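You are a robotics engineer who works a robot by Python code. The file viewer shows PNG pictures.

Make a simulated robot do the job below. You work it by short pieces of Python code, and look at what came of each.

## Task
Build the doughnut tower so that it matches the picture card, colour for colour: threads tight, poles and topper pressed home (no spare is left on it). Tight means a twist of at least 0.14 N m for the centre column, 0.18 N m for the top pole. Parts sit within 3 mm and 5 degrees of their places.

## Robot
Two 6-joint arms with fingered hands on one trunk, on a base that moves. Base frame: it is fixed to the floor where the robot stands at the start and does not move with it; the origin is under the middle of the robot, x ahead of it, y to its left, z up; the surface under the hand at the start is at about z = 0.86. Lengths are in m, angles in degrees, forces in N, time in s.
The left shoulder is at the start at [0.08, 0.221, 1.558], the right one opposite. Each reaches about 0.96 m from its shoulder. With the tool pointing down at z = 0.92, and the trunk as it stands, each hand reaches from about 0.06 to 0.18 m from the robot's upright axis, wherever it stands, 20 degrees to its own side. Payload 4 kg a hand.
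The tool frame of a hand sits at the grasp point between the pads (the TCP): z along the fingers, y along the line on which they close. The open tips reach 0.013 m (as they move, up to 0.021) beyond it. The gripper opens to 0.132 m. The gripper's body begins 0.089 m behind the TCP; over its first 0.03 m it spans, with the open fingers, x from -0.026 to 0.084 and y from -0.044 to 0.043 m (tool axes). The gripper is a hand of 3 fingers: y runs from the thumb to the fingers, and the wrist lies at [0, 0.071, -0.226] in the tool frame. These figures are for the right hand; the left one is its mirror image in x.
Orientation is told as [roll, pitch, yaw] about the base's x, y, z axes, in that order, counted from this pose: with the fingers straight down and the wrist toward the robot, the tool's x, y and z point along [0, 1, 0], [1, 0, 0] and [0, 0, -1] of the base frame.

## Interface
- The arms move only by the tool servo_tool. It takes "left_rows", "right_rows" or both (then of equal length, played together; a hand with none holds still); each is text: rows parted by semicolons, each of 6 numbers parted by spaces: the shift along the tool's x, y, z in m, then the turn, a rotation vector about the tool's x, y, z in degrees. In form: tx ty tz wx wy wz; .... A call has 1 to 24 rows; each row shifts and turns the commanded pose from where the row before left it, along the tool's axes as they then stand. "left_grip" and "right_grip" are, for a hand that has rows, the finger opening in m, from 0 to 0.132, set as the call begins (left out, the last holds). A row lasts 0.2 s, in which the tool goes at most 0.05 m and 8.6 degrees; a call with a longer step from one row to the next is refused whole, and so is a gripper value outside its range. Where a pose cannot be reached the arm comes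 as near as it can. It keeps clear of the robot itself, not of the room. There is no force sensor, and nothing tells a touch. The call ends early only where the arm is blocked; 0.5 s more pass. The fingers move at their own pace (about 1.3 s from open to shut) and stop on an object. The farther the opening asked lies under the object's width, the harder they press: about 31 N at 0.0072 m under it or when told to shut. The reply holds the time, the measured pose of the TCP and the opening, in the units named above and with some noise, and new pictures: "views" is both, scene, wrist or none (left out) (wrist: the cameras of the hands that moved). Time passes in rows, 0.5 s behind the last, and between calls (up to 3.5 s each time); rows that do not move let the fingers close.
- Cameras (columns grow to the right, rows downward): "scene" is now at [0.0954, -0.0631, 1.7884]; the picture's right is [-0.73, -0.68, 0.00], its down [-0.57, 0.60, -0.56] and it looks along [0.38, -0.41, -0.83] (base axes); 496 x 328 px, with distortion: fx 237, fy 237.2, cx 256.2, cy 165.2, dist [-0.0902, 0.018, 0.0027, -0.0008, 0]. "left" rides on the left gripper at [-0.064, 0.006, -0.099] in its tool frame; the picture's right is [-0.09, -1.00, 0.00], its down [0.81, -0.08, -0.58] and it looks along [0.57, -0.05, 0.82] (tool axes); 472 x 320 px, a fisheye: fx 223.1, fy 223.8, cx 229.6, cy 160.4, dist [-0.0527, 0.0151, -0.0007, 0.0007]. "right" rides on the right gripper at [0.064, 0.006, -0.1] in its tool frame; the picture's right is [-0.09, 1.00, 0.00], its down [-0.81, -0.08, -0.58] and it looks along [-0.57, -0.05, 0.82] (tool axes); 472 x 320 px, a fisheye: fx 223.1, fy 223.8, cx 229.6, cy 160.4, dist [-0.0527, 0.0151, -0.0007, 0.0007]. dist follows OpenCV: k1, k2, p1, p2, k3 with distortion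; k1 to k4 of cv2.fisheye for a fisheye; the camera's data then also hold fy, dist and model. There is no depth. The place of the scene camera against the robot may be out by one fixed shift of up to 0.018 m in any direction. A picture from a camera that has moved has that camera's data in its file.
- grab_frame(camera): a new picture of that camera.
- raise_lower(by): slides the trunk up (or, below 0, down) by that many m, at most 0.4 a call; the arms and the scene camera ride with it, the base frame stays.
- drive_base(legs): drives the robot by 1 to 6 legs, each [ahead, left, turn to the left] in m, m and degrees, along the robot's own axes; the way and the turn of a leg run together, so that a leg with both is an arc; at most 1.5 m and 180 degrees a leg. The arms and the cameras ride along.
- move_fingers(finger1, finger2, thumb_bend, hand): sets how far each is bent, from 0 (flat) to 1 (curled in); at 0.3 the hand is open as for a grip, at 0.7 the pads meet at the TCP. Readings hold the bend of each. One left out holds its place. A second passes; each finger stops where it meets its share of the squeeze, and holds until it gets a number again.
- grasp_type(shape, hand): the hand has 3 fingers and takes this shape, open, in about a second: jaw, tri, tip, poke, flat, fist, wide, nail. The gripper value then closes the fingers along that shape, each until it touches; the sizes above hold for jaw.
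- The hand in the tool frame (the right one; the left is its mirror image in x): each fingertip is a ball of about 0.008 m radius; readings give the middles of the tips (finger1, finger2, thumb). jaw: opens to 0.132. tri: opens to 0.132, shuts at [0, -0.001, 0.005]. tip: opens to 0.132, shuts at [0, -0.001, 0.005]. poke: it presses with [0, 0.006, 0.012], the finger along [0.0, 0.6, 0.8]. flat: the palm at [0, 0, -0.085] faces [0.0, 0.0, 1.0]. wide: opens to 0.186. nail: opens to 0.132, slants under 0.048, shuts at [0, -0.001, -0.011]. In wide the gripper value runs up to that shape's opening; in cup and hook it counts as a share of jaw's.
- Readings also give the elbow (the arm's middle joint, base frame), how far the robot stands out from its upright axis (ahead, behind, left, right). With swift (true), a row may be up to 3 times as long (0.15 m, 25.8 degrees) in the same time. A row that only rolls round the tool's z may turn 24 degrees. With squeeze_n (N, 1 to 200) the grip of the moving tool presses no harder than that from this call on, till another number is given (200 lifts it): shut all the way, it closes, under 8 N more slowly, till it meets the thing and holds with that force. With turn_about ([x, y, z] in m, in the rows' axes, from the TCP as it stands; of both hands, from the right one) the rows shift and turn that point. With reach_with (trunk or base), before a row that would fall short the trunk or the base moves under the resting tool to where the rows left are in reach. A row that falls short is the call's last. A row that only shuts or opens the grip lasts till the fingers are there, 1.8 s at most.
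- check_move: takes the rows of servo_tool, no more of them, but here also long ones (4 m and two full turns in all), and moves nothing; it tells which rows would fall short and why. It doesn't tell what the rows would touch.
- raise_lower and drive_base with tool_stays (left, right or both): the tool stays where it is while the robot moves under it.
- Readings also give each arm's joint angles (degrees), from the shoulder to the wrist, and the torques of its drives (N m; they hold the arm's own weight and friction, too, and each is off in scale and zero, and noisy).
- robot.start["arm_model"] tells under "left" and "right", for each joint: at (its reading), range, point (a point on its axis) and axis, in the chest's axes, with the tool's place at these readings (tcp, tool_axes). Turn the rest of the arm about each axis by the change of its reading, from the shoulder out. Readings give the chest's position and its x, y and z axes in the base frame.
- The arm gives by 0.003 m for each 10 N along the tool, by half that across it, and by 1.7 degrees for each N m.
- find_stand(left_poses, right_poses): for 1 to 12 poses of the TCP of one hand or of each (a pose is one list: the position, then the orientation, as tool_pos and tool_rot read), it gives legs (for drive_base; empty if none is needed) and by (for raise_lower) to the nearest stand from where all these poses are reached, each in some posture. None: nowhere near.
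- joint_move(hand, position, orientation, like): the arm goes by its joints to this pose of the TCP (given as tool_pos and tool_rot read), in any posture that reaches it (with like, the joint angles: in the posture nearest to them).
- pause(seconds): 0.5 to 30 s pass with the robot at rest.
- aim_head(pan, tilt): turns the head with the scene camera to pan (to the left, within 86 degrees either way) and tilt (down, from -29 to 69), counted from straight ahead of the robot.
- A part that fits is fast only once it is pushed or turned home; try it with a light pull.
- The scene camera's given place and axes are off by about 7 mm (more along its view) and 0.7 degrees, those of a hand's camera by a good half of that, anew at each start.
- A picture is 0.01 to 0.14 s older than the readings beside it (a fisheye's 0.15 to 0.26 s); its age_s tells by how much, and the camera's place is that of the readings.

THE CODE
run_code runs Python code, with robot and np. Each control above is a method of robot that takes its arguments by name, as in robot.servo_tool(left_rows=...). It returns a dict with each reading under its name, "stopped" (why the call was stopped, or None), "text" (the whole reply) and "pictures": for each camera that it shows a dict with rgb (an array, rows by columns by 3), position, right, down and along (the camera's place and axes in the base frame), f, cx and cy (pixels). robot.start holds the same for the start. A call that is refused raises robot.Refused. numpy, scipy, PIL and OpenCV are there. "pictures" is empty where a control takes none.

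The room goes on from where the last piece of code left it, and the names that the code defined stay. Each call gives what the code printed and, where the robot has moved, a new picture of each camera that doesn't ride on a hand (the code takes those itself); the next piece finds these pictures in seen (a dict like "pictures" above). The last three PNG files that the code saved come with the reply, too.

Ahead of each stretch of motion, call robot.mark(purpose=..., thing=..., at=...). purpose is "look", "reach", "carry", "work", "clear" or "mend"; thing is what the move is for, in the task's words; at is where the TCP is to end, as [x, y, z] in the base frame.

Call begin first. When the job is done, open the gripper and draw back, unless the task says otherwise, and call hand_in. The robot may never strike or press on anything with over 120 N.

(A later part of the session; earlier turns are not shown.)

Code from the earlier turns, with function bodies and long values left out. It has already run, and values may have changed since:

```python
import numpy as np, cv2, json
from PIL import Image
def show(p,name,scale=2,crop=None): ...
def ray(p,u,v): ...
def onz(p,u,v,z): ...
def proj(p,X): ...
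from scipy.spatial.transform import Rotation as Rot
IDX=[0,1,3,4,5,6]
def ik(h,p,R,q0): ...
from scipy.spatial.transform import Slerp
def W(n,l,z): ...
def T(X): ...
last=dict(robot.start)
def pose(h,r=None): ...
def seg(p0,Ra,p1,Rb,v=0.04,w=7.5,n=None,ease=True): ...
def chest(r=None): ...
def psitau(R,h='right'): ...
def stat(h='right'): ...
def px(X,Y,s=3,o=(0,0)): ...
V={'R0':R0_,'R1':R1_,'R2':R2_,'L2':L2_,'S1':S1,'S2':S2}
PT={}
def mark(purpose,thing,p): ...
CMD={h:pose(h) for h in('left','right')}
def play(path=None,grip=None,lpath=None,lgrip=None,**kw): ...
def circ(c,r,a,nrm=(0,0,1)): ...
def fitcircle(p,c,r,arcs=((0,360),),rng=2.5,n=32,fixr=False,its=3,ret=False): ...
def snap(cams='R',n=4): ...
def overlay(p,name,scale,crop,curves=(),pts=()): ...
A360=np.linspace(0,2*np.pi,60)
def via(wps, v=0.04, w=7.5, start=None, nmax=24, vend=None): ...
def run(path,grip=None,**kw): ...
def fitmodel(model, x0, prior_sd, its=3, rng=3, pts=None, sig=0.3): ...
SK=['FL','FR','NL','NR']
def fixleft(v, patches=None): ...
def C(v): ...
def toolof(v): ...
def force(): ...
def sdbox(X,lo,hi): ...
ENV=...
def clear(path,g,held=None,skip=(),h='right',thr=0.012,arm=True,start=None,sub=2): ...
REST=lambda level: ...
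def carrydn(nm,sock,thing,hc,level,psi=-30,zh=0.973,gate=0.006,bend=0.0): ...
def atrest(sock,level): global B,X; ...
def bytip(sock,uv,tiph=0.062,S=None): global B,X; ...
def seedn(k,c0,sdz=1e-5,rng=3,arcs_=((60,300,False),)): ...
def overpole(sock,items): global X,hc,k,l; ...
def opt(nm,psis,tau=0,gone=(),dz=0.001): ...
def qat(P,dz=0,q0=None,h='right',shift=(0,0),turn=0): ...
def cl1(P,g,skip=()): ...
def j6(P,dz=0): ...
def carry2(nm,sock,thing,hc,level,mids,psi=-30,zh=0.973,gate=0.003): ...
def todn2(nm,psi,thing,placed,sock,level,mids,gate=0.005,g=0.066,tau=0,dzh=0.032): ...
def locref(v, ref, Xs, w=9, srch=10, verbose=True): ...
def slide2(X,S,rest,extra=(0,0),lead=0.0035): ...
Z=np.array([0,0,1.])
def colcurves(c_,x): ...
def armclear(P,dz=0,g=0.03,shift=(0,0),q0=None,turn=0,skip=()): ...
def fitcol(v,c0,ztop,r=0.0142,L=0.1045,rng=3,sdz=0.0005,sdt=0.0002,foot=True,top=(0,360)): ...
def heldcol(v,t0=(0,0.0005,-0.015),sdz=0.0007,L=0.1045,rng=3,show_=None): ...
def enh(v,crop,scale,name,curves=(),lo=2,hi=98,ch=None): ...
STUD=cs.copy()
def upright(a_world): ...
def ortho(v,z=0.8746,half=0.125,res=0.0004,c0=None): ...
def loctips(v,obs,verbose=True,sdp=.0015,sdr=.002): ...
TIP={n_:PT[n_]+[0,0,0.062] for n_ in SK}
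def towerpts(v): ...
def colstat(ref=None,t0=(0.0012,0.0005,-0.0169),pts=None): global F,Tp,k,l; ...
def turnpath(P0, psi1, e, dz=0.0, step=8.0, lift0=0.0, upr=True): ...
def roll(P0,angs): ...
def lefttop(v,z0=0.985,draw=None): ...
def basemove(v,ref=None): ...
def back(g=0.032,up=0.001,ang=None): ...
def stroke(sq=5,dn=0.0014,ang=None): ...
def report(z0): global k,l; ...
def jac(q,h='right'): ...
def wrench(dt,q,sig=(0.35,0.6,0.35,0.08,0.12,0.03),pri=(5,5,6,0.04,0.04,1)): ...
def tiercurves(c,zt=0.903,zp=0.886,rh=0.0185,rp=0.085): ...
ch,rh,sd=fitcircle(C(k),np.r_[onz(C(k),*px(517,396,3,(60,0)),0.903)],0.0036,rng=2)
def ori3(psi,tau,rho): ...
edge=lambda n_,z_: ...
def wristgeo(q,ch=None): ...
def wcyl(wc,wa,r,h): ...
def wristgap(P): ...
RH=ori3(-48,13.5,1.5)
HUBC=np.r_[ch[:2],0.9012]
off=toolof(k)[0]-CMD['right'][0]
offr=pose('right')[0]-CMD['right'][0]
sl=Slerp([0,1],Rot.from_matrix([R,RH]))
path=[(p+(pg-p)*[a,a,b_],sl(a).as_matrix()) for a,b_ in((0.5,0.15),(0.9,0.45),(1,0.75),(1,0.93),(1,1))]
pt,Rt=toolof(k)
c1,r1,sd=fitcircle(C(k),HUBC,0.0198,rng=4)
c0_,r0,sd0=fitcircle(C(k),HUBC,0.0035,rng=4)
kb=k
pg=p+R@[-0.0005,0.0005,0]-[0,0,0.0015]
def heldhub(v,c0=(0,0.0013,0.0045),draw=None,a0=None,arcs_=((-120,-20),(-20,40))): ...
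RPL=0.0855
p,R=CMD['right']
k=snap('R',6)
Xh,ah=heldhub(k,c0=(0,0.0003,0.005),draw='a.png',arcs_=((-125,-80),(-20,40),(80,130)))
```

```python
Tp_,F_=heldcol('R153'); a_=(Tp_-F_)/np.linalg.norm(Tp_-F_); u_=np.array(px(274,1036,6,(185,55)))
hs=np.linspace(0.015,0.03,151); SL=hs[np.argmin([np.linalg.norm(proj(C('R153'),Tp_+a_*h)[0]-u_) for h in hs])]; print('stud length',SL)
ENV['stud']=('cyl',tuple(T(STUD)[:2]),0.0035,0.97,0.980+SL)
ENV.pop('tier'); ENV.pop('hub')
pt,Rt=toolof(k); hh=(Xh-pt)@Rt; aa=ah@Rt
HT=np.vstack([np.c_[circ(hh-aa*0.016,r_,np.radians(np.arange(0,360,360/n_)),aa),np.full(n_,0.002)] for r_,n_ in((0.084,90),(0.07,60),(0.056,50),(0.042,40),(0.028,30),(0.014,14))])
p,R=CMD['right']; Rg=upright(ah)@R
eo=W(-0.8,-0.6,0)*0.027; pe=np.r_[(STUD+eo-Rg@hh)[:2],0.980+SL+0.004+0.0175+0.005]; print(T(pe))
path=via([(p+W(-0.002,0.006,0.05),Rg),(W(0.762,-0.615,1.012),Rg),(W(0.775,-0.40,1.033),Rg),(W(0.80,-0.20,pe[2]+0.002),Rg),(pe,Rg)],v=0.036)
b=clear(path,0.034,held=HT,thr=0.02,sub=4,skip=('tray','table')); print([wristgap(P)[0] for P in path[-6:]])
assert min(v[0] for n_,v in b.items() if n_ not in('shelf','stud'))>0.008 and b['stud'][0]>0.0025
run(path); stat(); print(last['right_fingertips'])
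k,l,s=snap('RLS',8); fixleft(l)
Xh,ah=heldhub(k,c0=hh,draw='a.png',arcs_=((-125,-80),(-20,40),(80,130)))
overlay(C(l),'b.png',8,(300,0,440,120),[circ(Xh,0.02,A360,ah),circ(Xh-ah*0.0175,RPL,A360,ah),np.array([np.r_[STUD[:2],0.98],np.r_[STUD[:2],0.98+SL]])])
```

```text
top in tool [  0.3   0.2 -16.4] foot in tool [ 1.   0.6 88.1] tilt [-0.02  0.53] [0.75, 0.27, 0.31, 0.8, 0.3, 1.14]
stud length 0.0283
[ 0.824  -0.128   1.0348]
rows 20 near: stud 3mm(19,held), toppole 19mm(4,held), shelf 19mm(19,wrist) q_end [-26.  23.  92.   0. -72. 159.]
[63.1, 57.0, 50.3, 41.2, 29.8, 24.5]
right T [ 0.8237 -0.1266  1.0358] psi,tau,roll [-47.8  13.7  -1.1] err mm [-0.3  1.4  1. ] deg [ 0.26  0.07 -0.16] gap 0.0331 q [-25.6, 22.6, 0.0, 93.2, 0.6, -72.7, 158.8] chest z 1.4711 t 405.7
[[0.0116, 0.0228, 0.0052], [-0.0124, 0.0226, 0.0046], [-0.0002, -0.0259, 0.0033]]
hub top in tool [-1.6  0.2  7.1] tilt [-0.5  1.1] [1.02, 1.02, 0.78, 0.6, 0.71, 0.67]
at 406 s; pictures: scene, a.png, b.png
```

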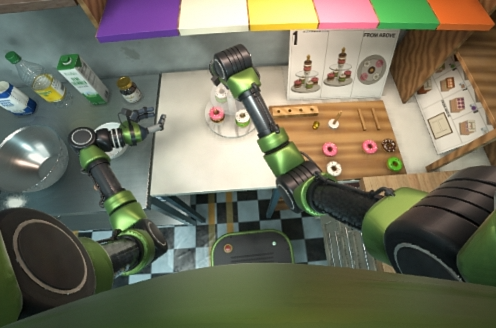

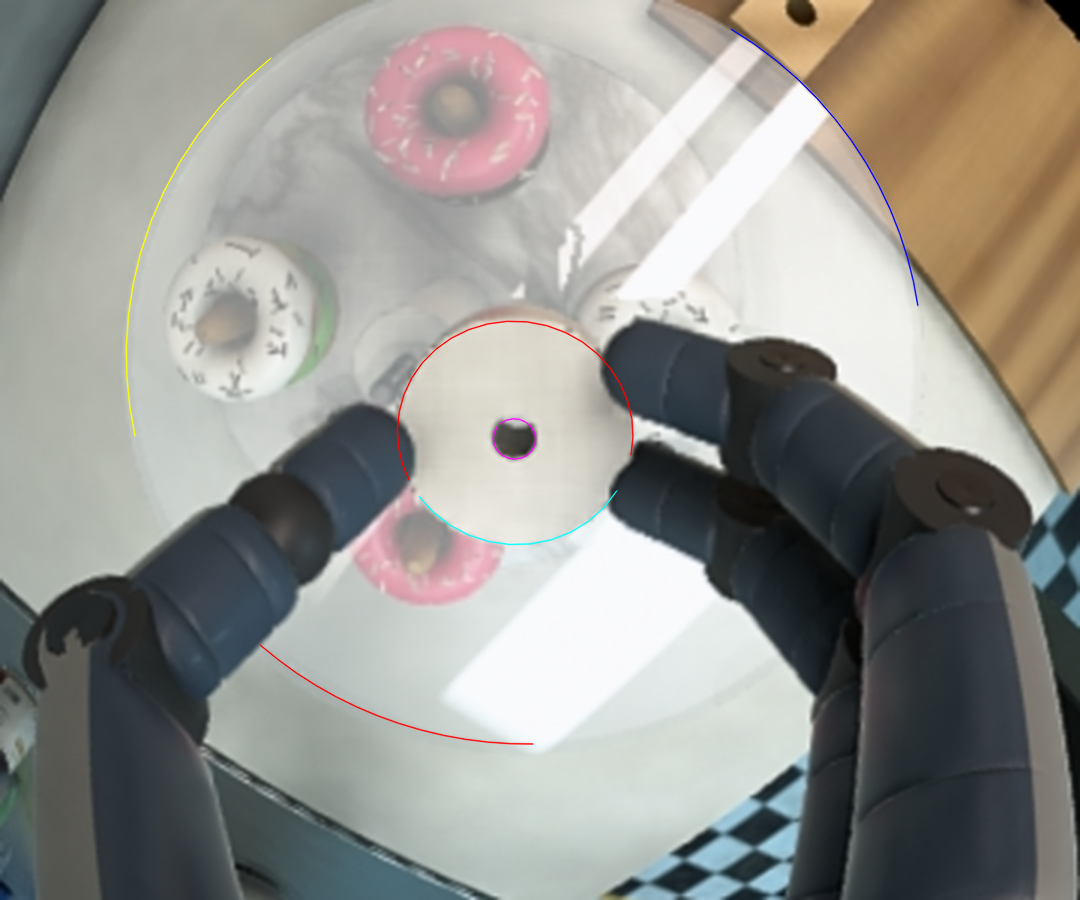

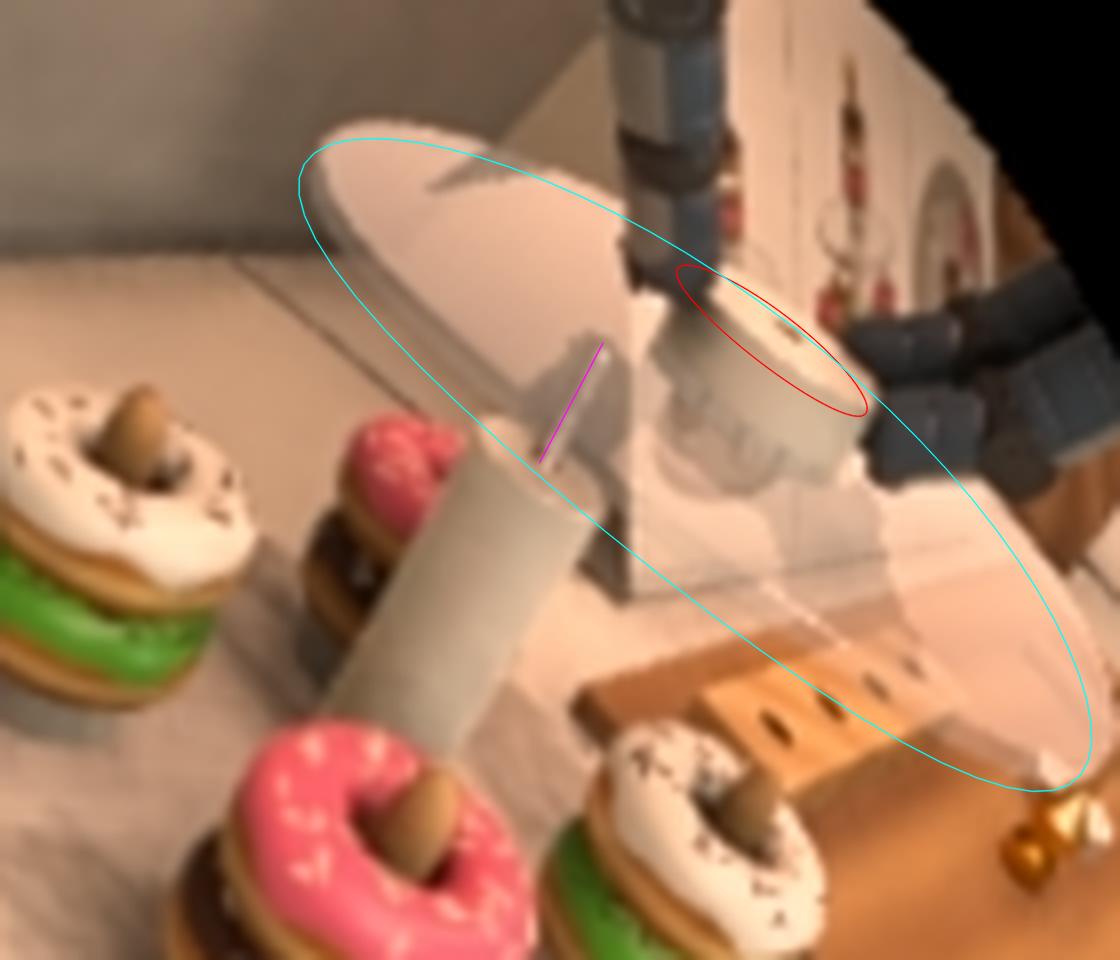

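```python
l=snap('L',20); fixleft(l); KS=k
pt,Rt=toolof(k); Xh=pt+Rt@hh; ah=Rt@aa; print(T(Xh),np.degrees(T(ah)[:2]))
enh(l,(358,25,420,75),18,'a.png',lo=3,hi=97)
enh(l,(358,25,420,75),18,'b.png',[circ(Xh,0.02,A360,ah),circ(Xh-ah*0.0145,0.02,A360,ah),circ(Xh-ah*0.0235,0.014,A360,ah),circ(Xh-ah*0.029,0.02,A360,ah)],lo=3,hi=97)
enh('R155',(385,190,450,255),14,'c.png',lo=3,hi=90)
```

```text
[ 0.8253 -0.1279  1.0297] [ 0.0026 -0.1494]
at 406 s; pictures: a.png, b.png, c.png
```

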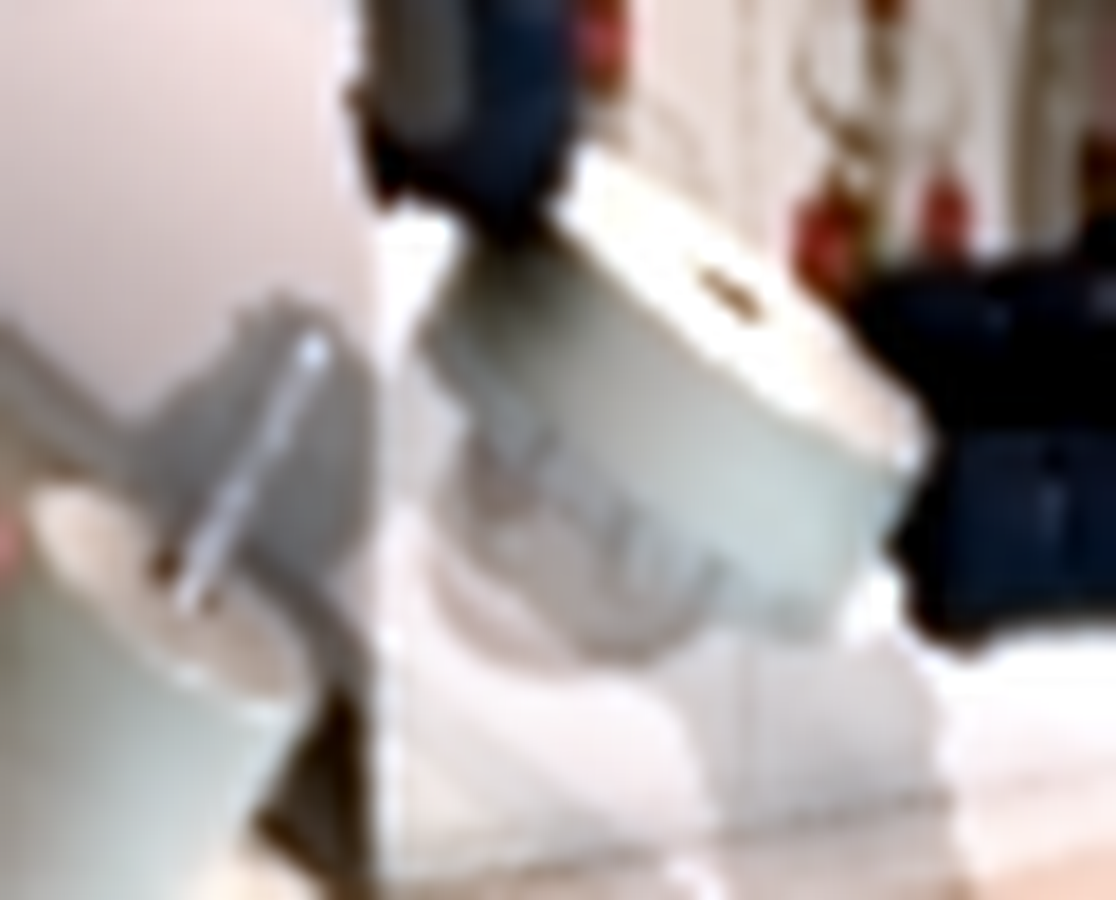

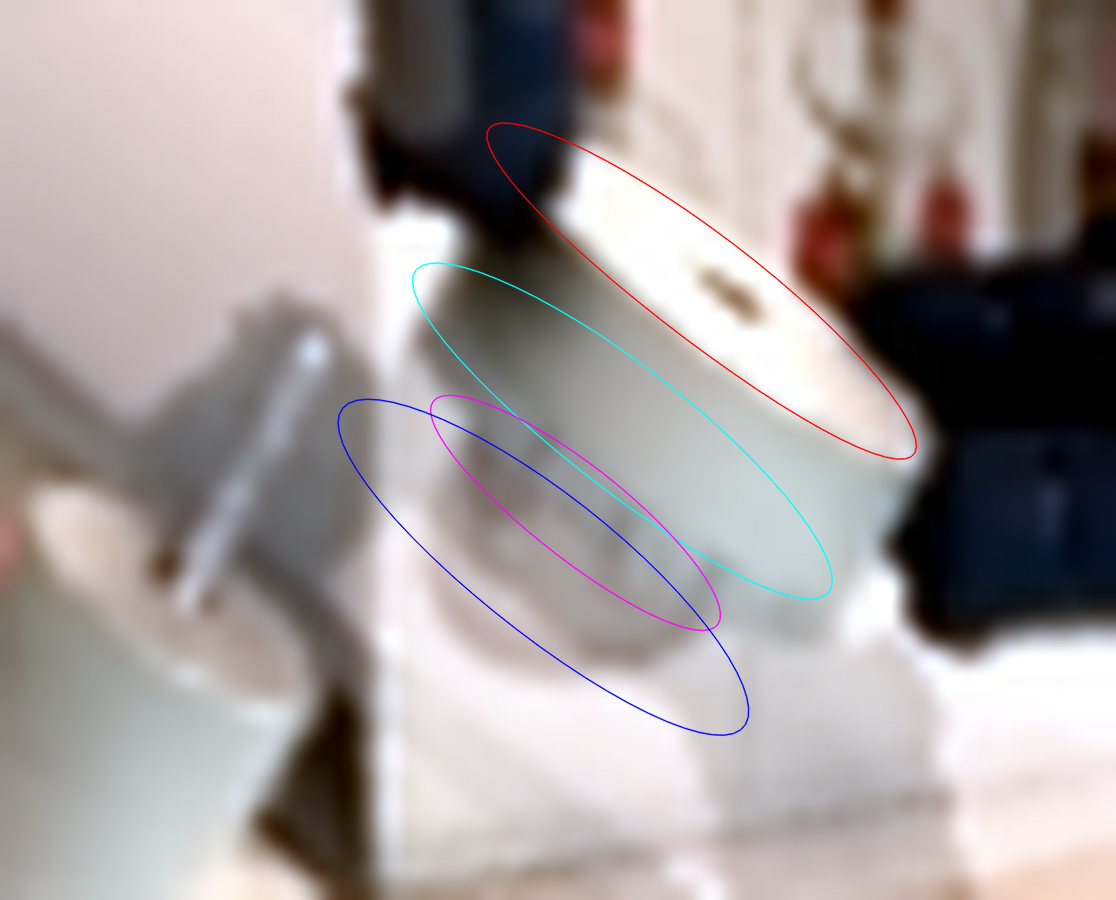

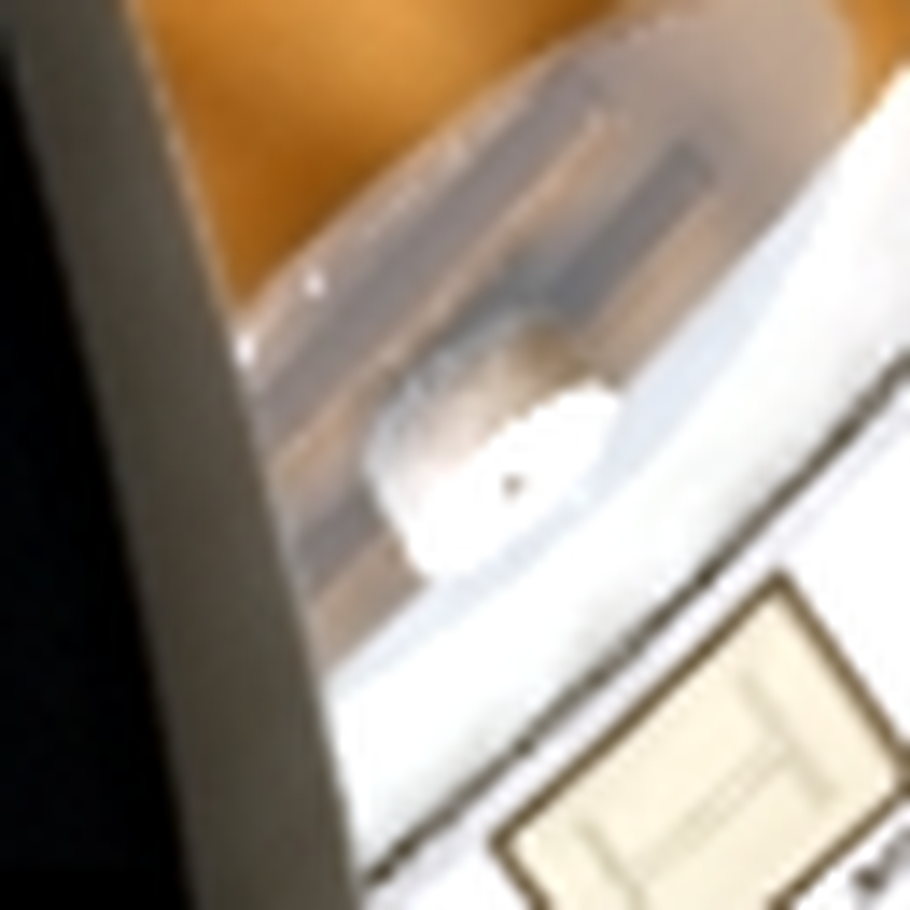

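```python
k=snap('R',20); KS=k
a=C(k)
ims=[]
for n_ in SK:
    u=proj(C(k),TIP[n_])[0].round().astype(int)
    overlay(C(k),'t.png',10,(u[0]-16,u[1]-16,u[0]+16,u[1]+16),[circ(TIP[n_],0.0024,A360)]); ims.append(np.array(Image.open('t.png'))); print(n_,u-16)
Image.fromarray(np.concatenate(ims,1)).save('b.png')
enh(k,(172,98,212,142),22,'a.png',[circ(np.r_[STUD[:2],0.98+SL],0.0022,A360),circ(np.r_[STUD[:2],0.98],0.0138,A360)],lo=3,hi=90)
enh(k,(172,98,212,142),22,'c.png',lo=3,hi=90)
```

```text
FL [112  96]
FR [194  18]
NL [183 174]
NR [270 109]
at 406 s; pictures: b.png, a.png, c.png
```

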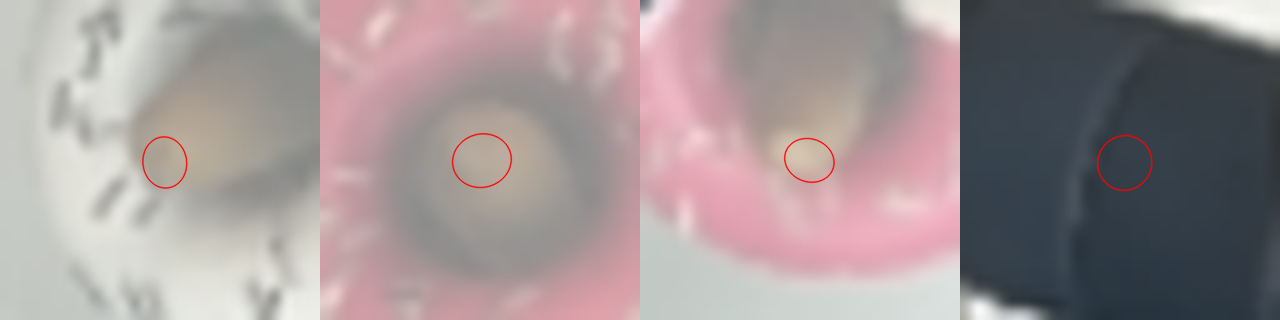

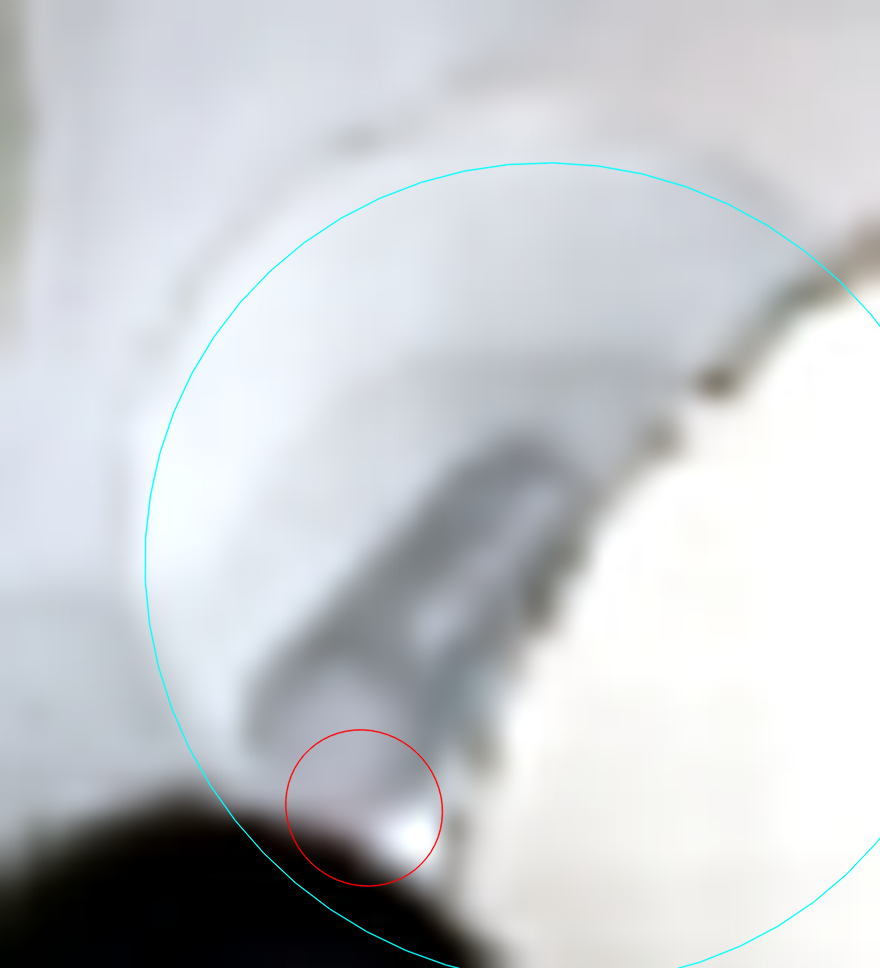

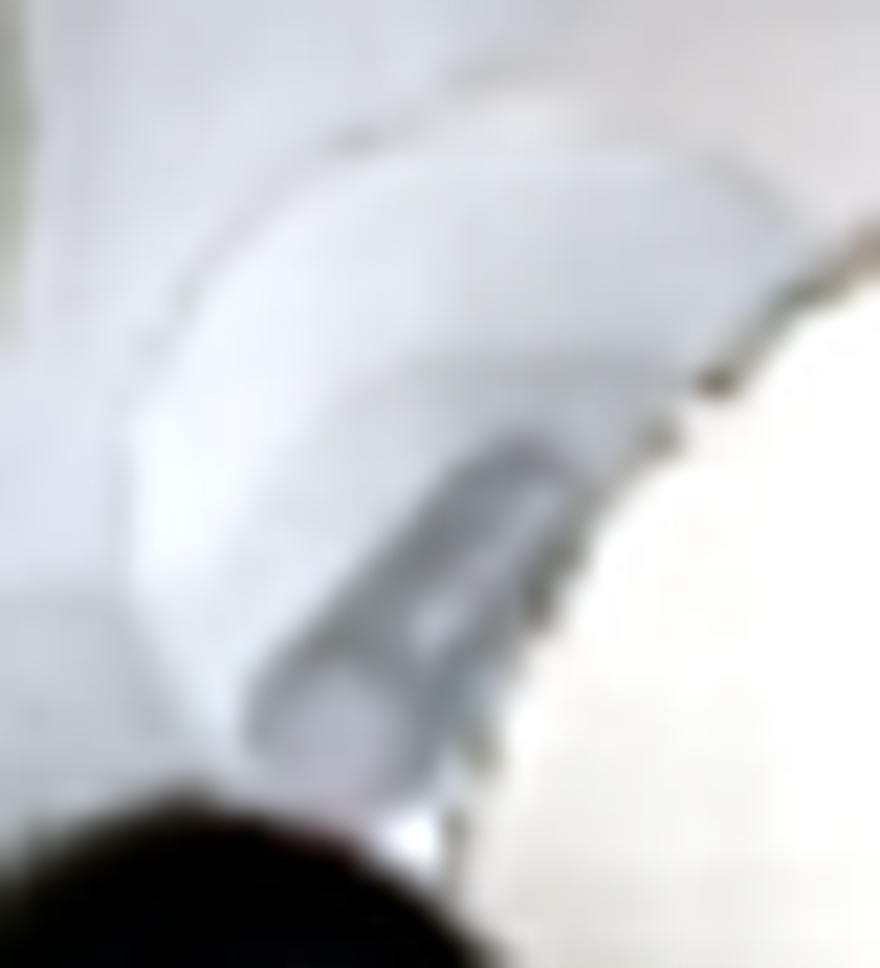

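```python
pt,Rt=toolof(k); Xh=pt+Rt@hh; ah=Rt@aa
uh=proj(C(k),fitcircle(C(k),Xh,0.00358,rng=2)[0])[0]; Xh=onz(C(k),*uh,Xh[2]); hh=(Xh-pt)@Rt; print('hh',hh*1000)
# heights from the left camera
def lz(v,u,P):
    d=ray(C(v),*u); c_=C(v)['position']; t=((P-c_)[:2]@d[:2])/(d[:2]@d[:2]); return c_+d*t
hl=lz(l,px(728,293,18,(358,25)),Xh); sl_=lz(l,px(318,340,18,(358,25)),STUD); print('left: hub top',T(hl),'stud tip',T(sl_),'right: hub top',T(Xh))
ST=onz(C(k),*px(342,735,22,(172,98)),Xh[2]-(hl[2]-sl_[2])); print('stud tip',T(ST))
d=(ST-Xh)*[1,1,0]; e=np.cross(Z,(STUD-C(l)['position'])*[1,1,0]); e/=np.linalg.norm(e); print('shift',T(d)*1000,'across the left view: right cam %.1f, left cam %.1f'%(d@e*1000,(sl_-hl)@e*1000),'gap',(hl[2]-0.0178-sl_[2])*1000)
p,R=CMD['right']; gap=hl[2]-0.0178-sl_[2]; pg=p+d-[0,0,max(0,gap-0.003)]
print(wristgap((pose('right')[0]+pg-p,R)))
assert gap>0.002 and wristgap((pose('right')[0]+pg-p,R))[0]>3
```

```text
hh [-0.439   0.3803  5.21  ]
left: hub top [ 0.8236 -0.1287  1.0303] stud tip [ 0.8451 -0.1127  1.0072] right: hub top [ 0.8251 -0.1282  1.0297]
stud tip [ 0.8478 -0.113   1.0066]
shift [22.6527 15.2197  0.    ] across the left view: right cam 26.8, left cam 26.0 gap 5.321599289558998
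(5.8, array([-26.,  27.,  86.,   0., -70., 159.]))
at 406 s; pictures: none, as the robot has not moved
```

```python
p,R=CMD['right']; pg=p+d*0.99-[0,0,0.0022]
play(seg(p,R,pg,R,n=4)); stat(); print(last['right_joint torques'])
def platept(): return [PT['FL']+W(0.012,0.012,0.048),PT['FL']+W(-0.004,0.018,0.048),PT['FR']+W(0.0,0.017,0.048),PT['FR']+W(0.017,0,0.048),PT['FR']+W(0,-0.017,0.048),TIP['FR'],TIP['FL'],onz(C(KS),*px(290,150,3,(60,0)),0.8746)]
def hubstat(ref=KS):
    global k,l,Xh
    k,l=snap('RL',12); fixleft(l); locref(k,ref,platept(),srch=7)
    pt,Rt=toolof(k); Xh=pt+Rt@hh; uh=proj(C(k),fitcircle(C(k),Xh,0.00358,rng=3)[0])[0]; X2=onz(C(k),*uh,Xh[2])
    print('hub top - stud tip',(T(Xh-ST)*1000).round(1),'by the hole',(T(X2-ST)*1000).round(1))
    show(V[k],'a.png',4,(130,20,330,200)); enh(l,(345,15,407,75),15,'b.png',[np.array([sl_-[0,0,0.027],sl_+[0,0,0.03]])],lo=3,hi=97)
hubstat()
```

```text
right T [ 0.8473 -0.1135  1.0331] psi,tau,roll [-47.9  13.6  -1. ] err mm [ 0.8 -0.6  0.5] deg [ 0.26  0.21 -0.25] gap 0.0332 q [-26.0, 26.4, 0.0, 86.7, 0.3, -70.1, 159.2] chest z 1.4711 t 407.0
[-0.53, 18.59, -0.72, 6.98, -0.01, 0.79, 0.06]
R186 view corr mm [-0.6 -1.4 -0.1] [ 0.01 -0.02  0.01] scores [0.92, 0.92, 0.88, 0.94, 0.96, 0.9, 0.96, 0.98] res [-0.2 -0.1 -0.2 -0.1 -0.1  0.3 -0.1 -0.2 -0.1 -0.8  1.8  0.3  1.2 -0.  -0.1  0.2]
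hub top - stud tip [-1.  -1.4 19.9] by the hole [-0.9 -1.6 19.9]
at 407 s; pictures: scene, a.png, b.png
```

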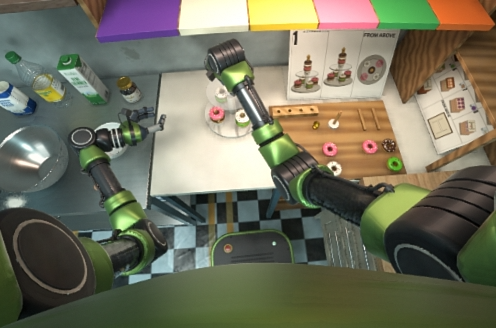

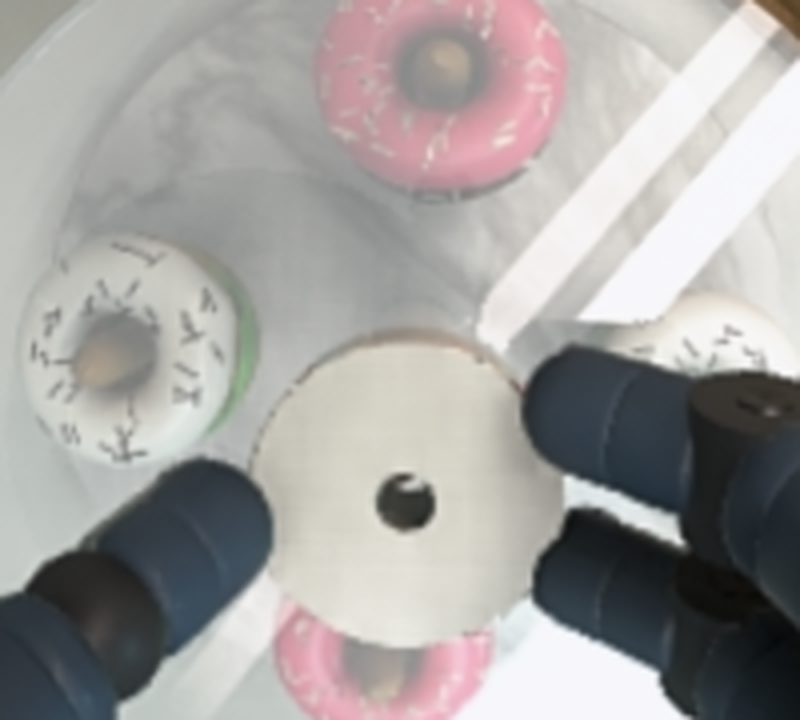

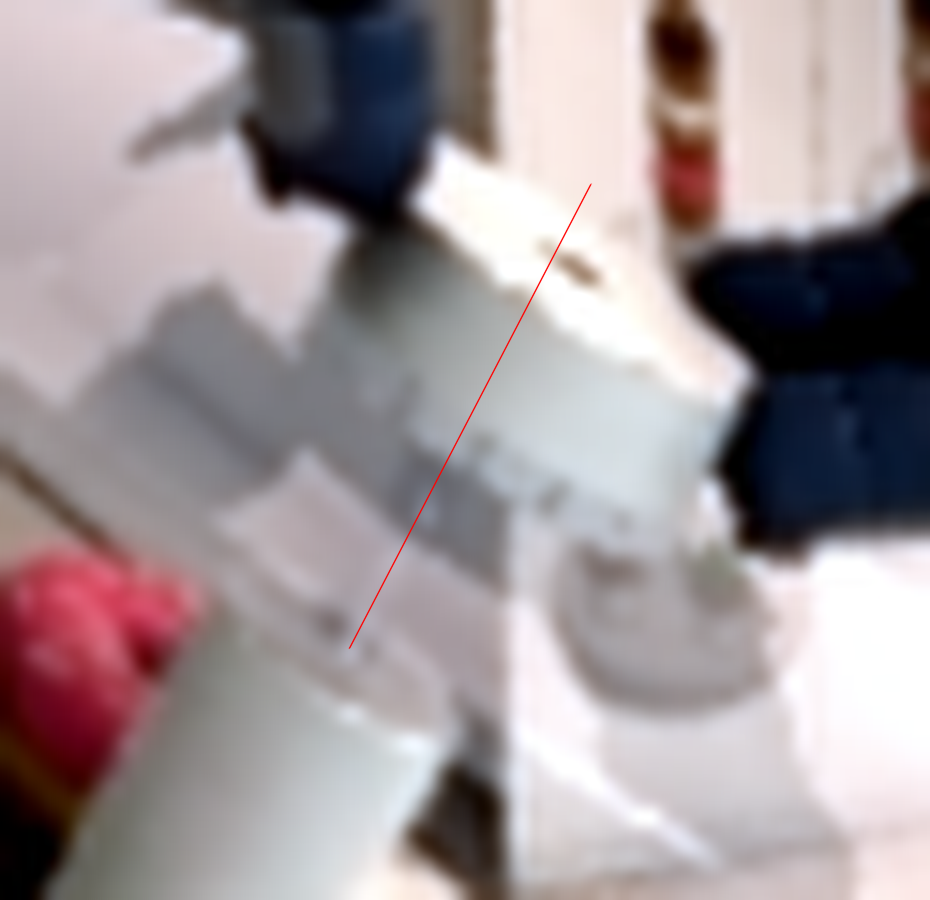

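```python
TQ0=np.array(last['right_joint torques'])
p,R=CMD['right']; pg=p+W(0.0008,0.0011,-0.0008)
play([(pg,R)]); stat(); print(last['right_joint torques'],np.round(force(),1))
hubstat()
```

```text
right T [ 0.8487 -0.1112  1.0329] psi,tau,roll [-47.8  13.7  -1.1] err mm [1.4 0.7 1.1] deg [ 0.26  0.07 -0.16] gap 0.0322 q [-26.0, 26.7, 0.0, 86.2, 0.3, -69.8, 159.2] chest z 1.4711 t 407.7
[-0.26, 18.8, -0.64, 7.13, -0.08, 0.78, 0.05] [-0.3 -0.4]
R187 view corr mm [ 0.1 -2.4  0. ] [ 0.07 -0.03  0.03] scores [0.91, 0.92, 0.9, 0.94, 0.96, 0.88, 0.95, 0.98] res [-0.5 -0.1 -0.  -0.2 -0.1  0.4 -0.1 -0.2 -0.1 -0.3  1.8  0.4  1.3  0.1 -0.1 -0. ]
hub top - stud tip [ 1.3  0.2 19.8] by the hole [ 1.4 -0.1 19.8]
at 408 s; pictures: scene, a.png, b.png
```

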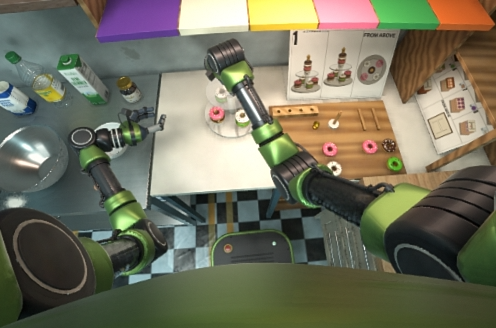

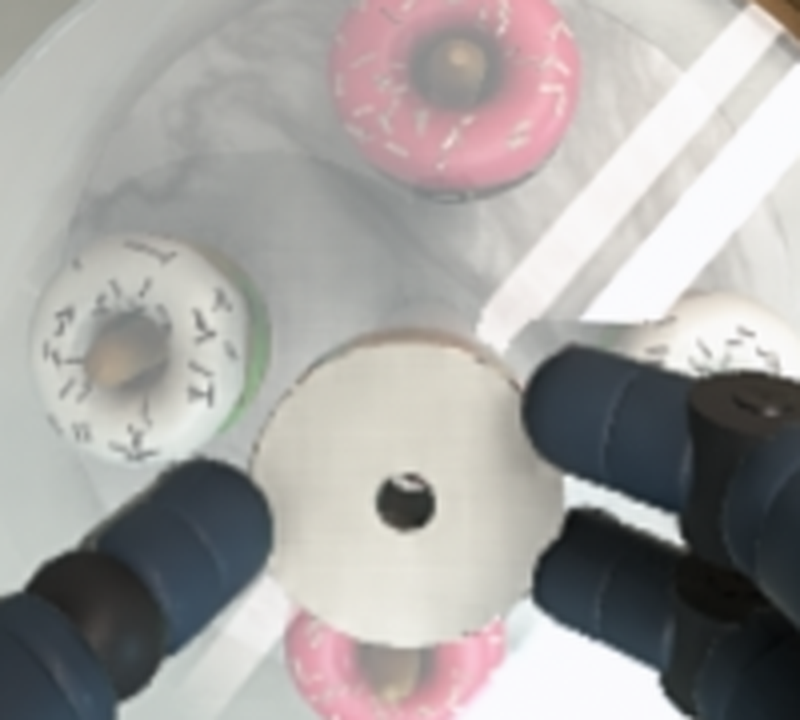

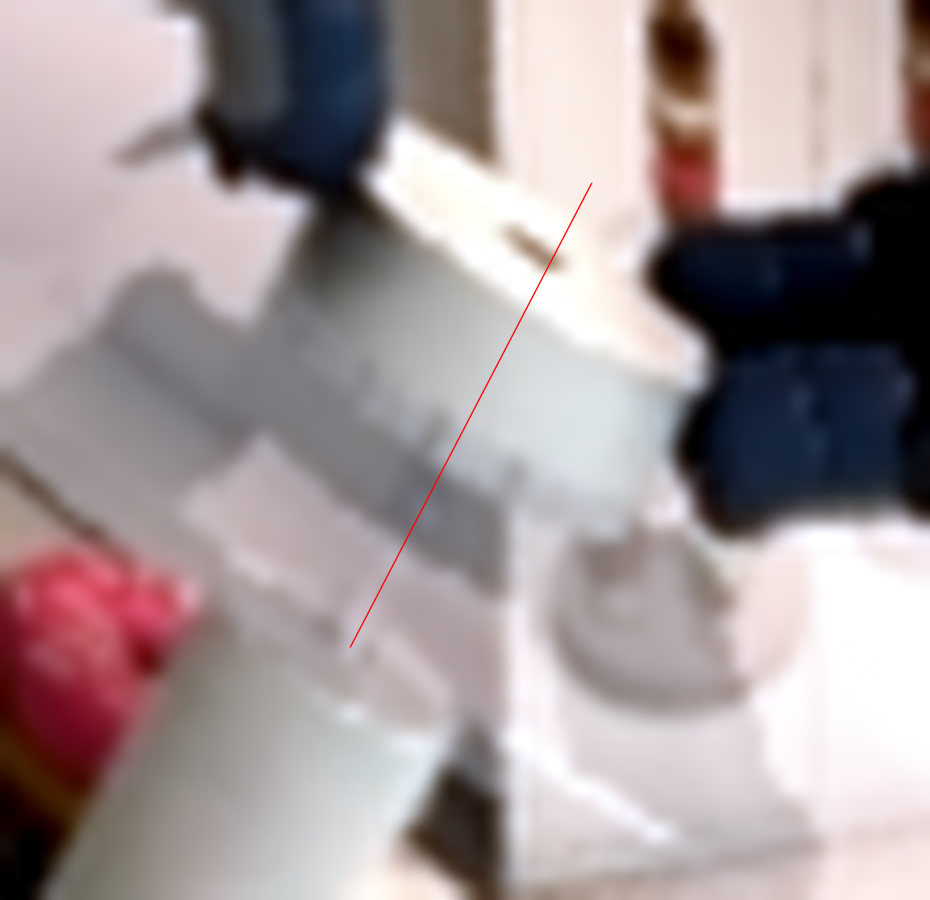

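```python
p,R=CMD['right']; d=W(-0.0010,-0.0001,0)
play([(p+d+[0,0,-z],R) for z in(0.001,0.003,0.005)]); stat(); print(last['right_joint torques'],np.round(force(),1),last['right_fingertips'])
hubstat()
```

```text
right T [ 0.8484 -0.1127  1.0271] psi,tau,roll [-47.9  13.7  -0.9] err mm [ 2.2 -0.7  0.3] deg [ 0.12  0.22 -0.26] gap 0.032 q [-26.0, 26.3, 0.0, 85.8, 0.3, -69.1, 159.2] chest z 1.4711 t 408.9
[-0.65, 18.32, -0.63, 6.82, -0.2, 0.76, 0.13] [0.4 0.4] [[0.0116, 0.0228, 0.0052], [-0.0124, 0.0226, 0.0046], [0.001, -0.0246, 0.0038]]
R188 view corr mm [-1.7 -0.9  2. ] [ 0.04 -0.03  0.02] scores [0.92, 0.91, 0.88, 0.92, 0.98, 0.88, 0.95, 0.96] res [-0.4  0.1 -0.  -0.1 -0.2  0.6 -0.2 -0.1  0.  -0.2  1.5  0.2  1.4  0.  -0.1 -0.2]
hub top - stud tip [ 0.6 -0.4 15.1] by the hole [ 1.2 -0.5 15.1]
at 409 s; pictures: scene, a.png, b.png
```

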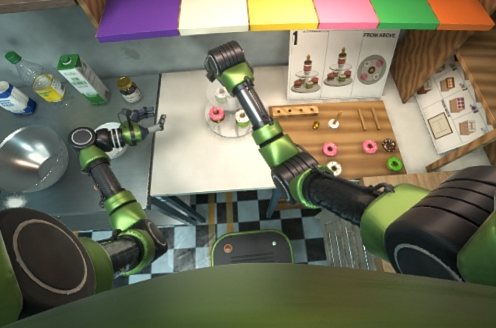

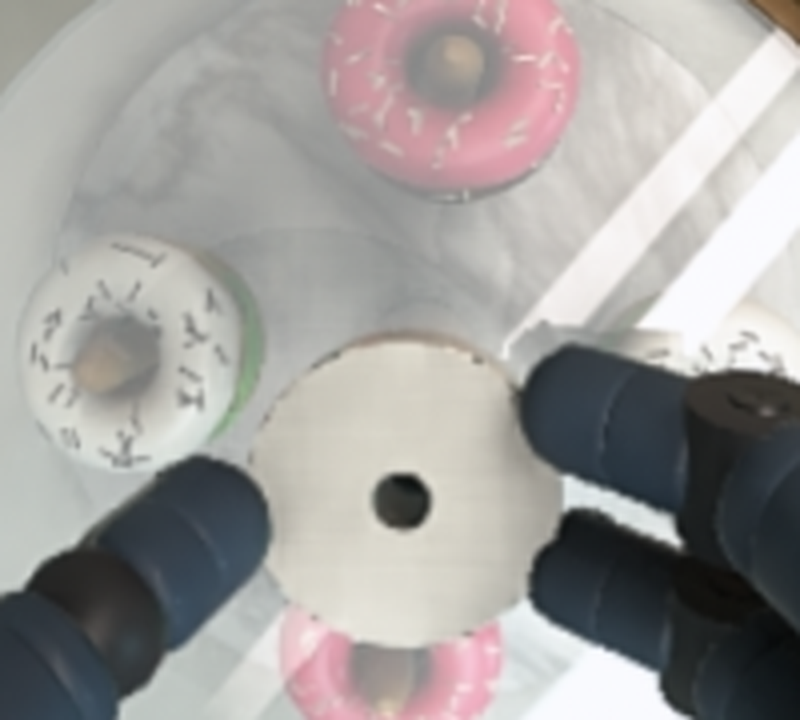

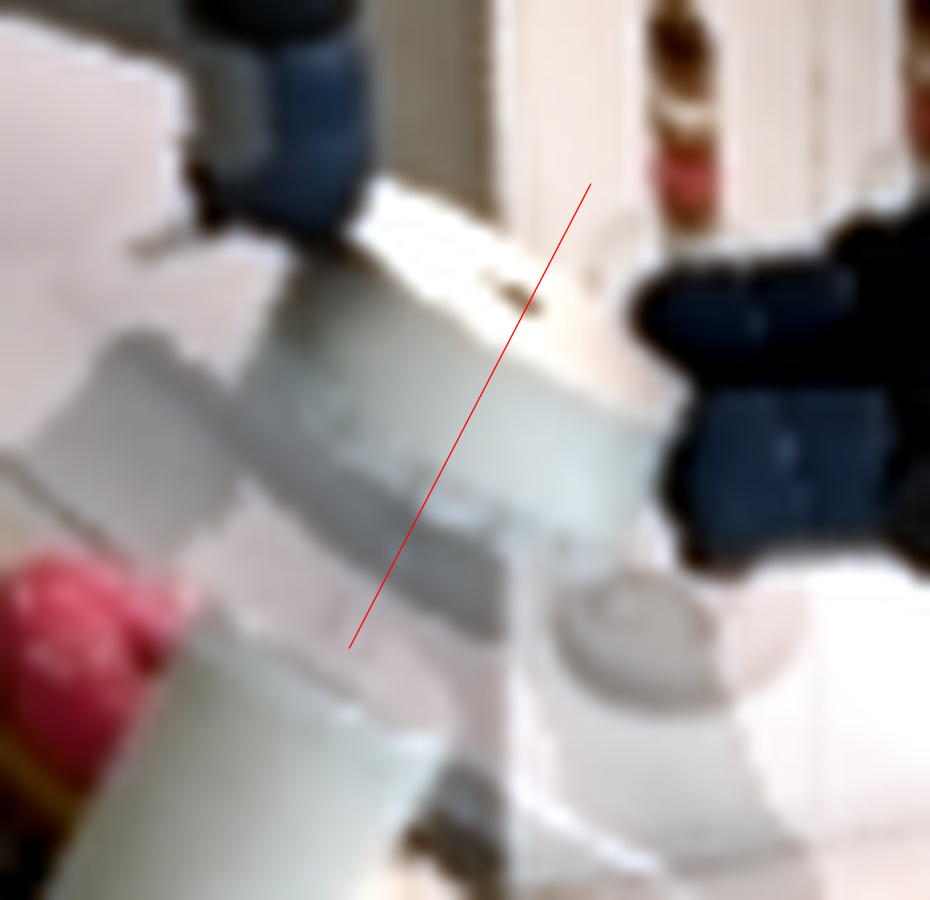

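```python
p,R=CMD['right']; d=W(-0.0009,0.0003,0)
play([(p+d*min(1,0.6+0.4*i)+[0,0,-z],R) for i,z in enumerate((0.002,0.006,0.011,0.016,0.020,0.023,0.0242))]); stat(); print(last['right_joint torques'],np.round(force(),1),last['right_fingertips'])
hubstat()
overlay(C(l),'c.png',8,(300,0,440,120),[circ(np.r_[sl_[:2],0.9975],0.02,A360),circ(np.r_[sl_[:2],0.9815],RPL,A360)])
```

```text
right T [ 0.8477 -0.1106  1.0046] psi,tau,roll [-47.7  13.8  -1.1] err mm [2.3 1.  2. ] deg [ 0.18  0.01 -0.06] gap 0.032 q [-26.1, 25.4, 0.0, 83.4, 0.2, -65.7, 159.3] chest z 1.4711 t 410.5
[-0.59, 16.96, -0.51, 6.51, -0.14, 0.7, 0.09] [2.6 1.1] [[0.0116, 0.0228, 0.0052], [-0.0124, 0.0226, 0.0046], [0.001, -0.0246, 0.0038]]
R189 view corr mm [-0.3 -0.8  1.9] [ 0.   -0.04 -0.03] scores [0.92, 0.9, 0.86, 0.92, 0.96, 0.91, 0.95, 0.94] res [-0.  -0.4 -0.1 -0.1 -0.2  0.4 -0.1 -0.3  0.   0.1  1.6 -0.3  0.4  0.6 -0.4  0.2]
hub top - stud tip [-0.3  0.7 -6.7] by the hole [-0.3  0.9 -6.7]
at 410 s; pictures: scene, a.png, b.png, c.png
```

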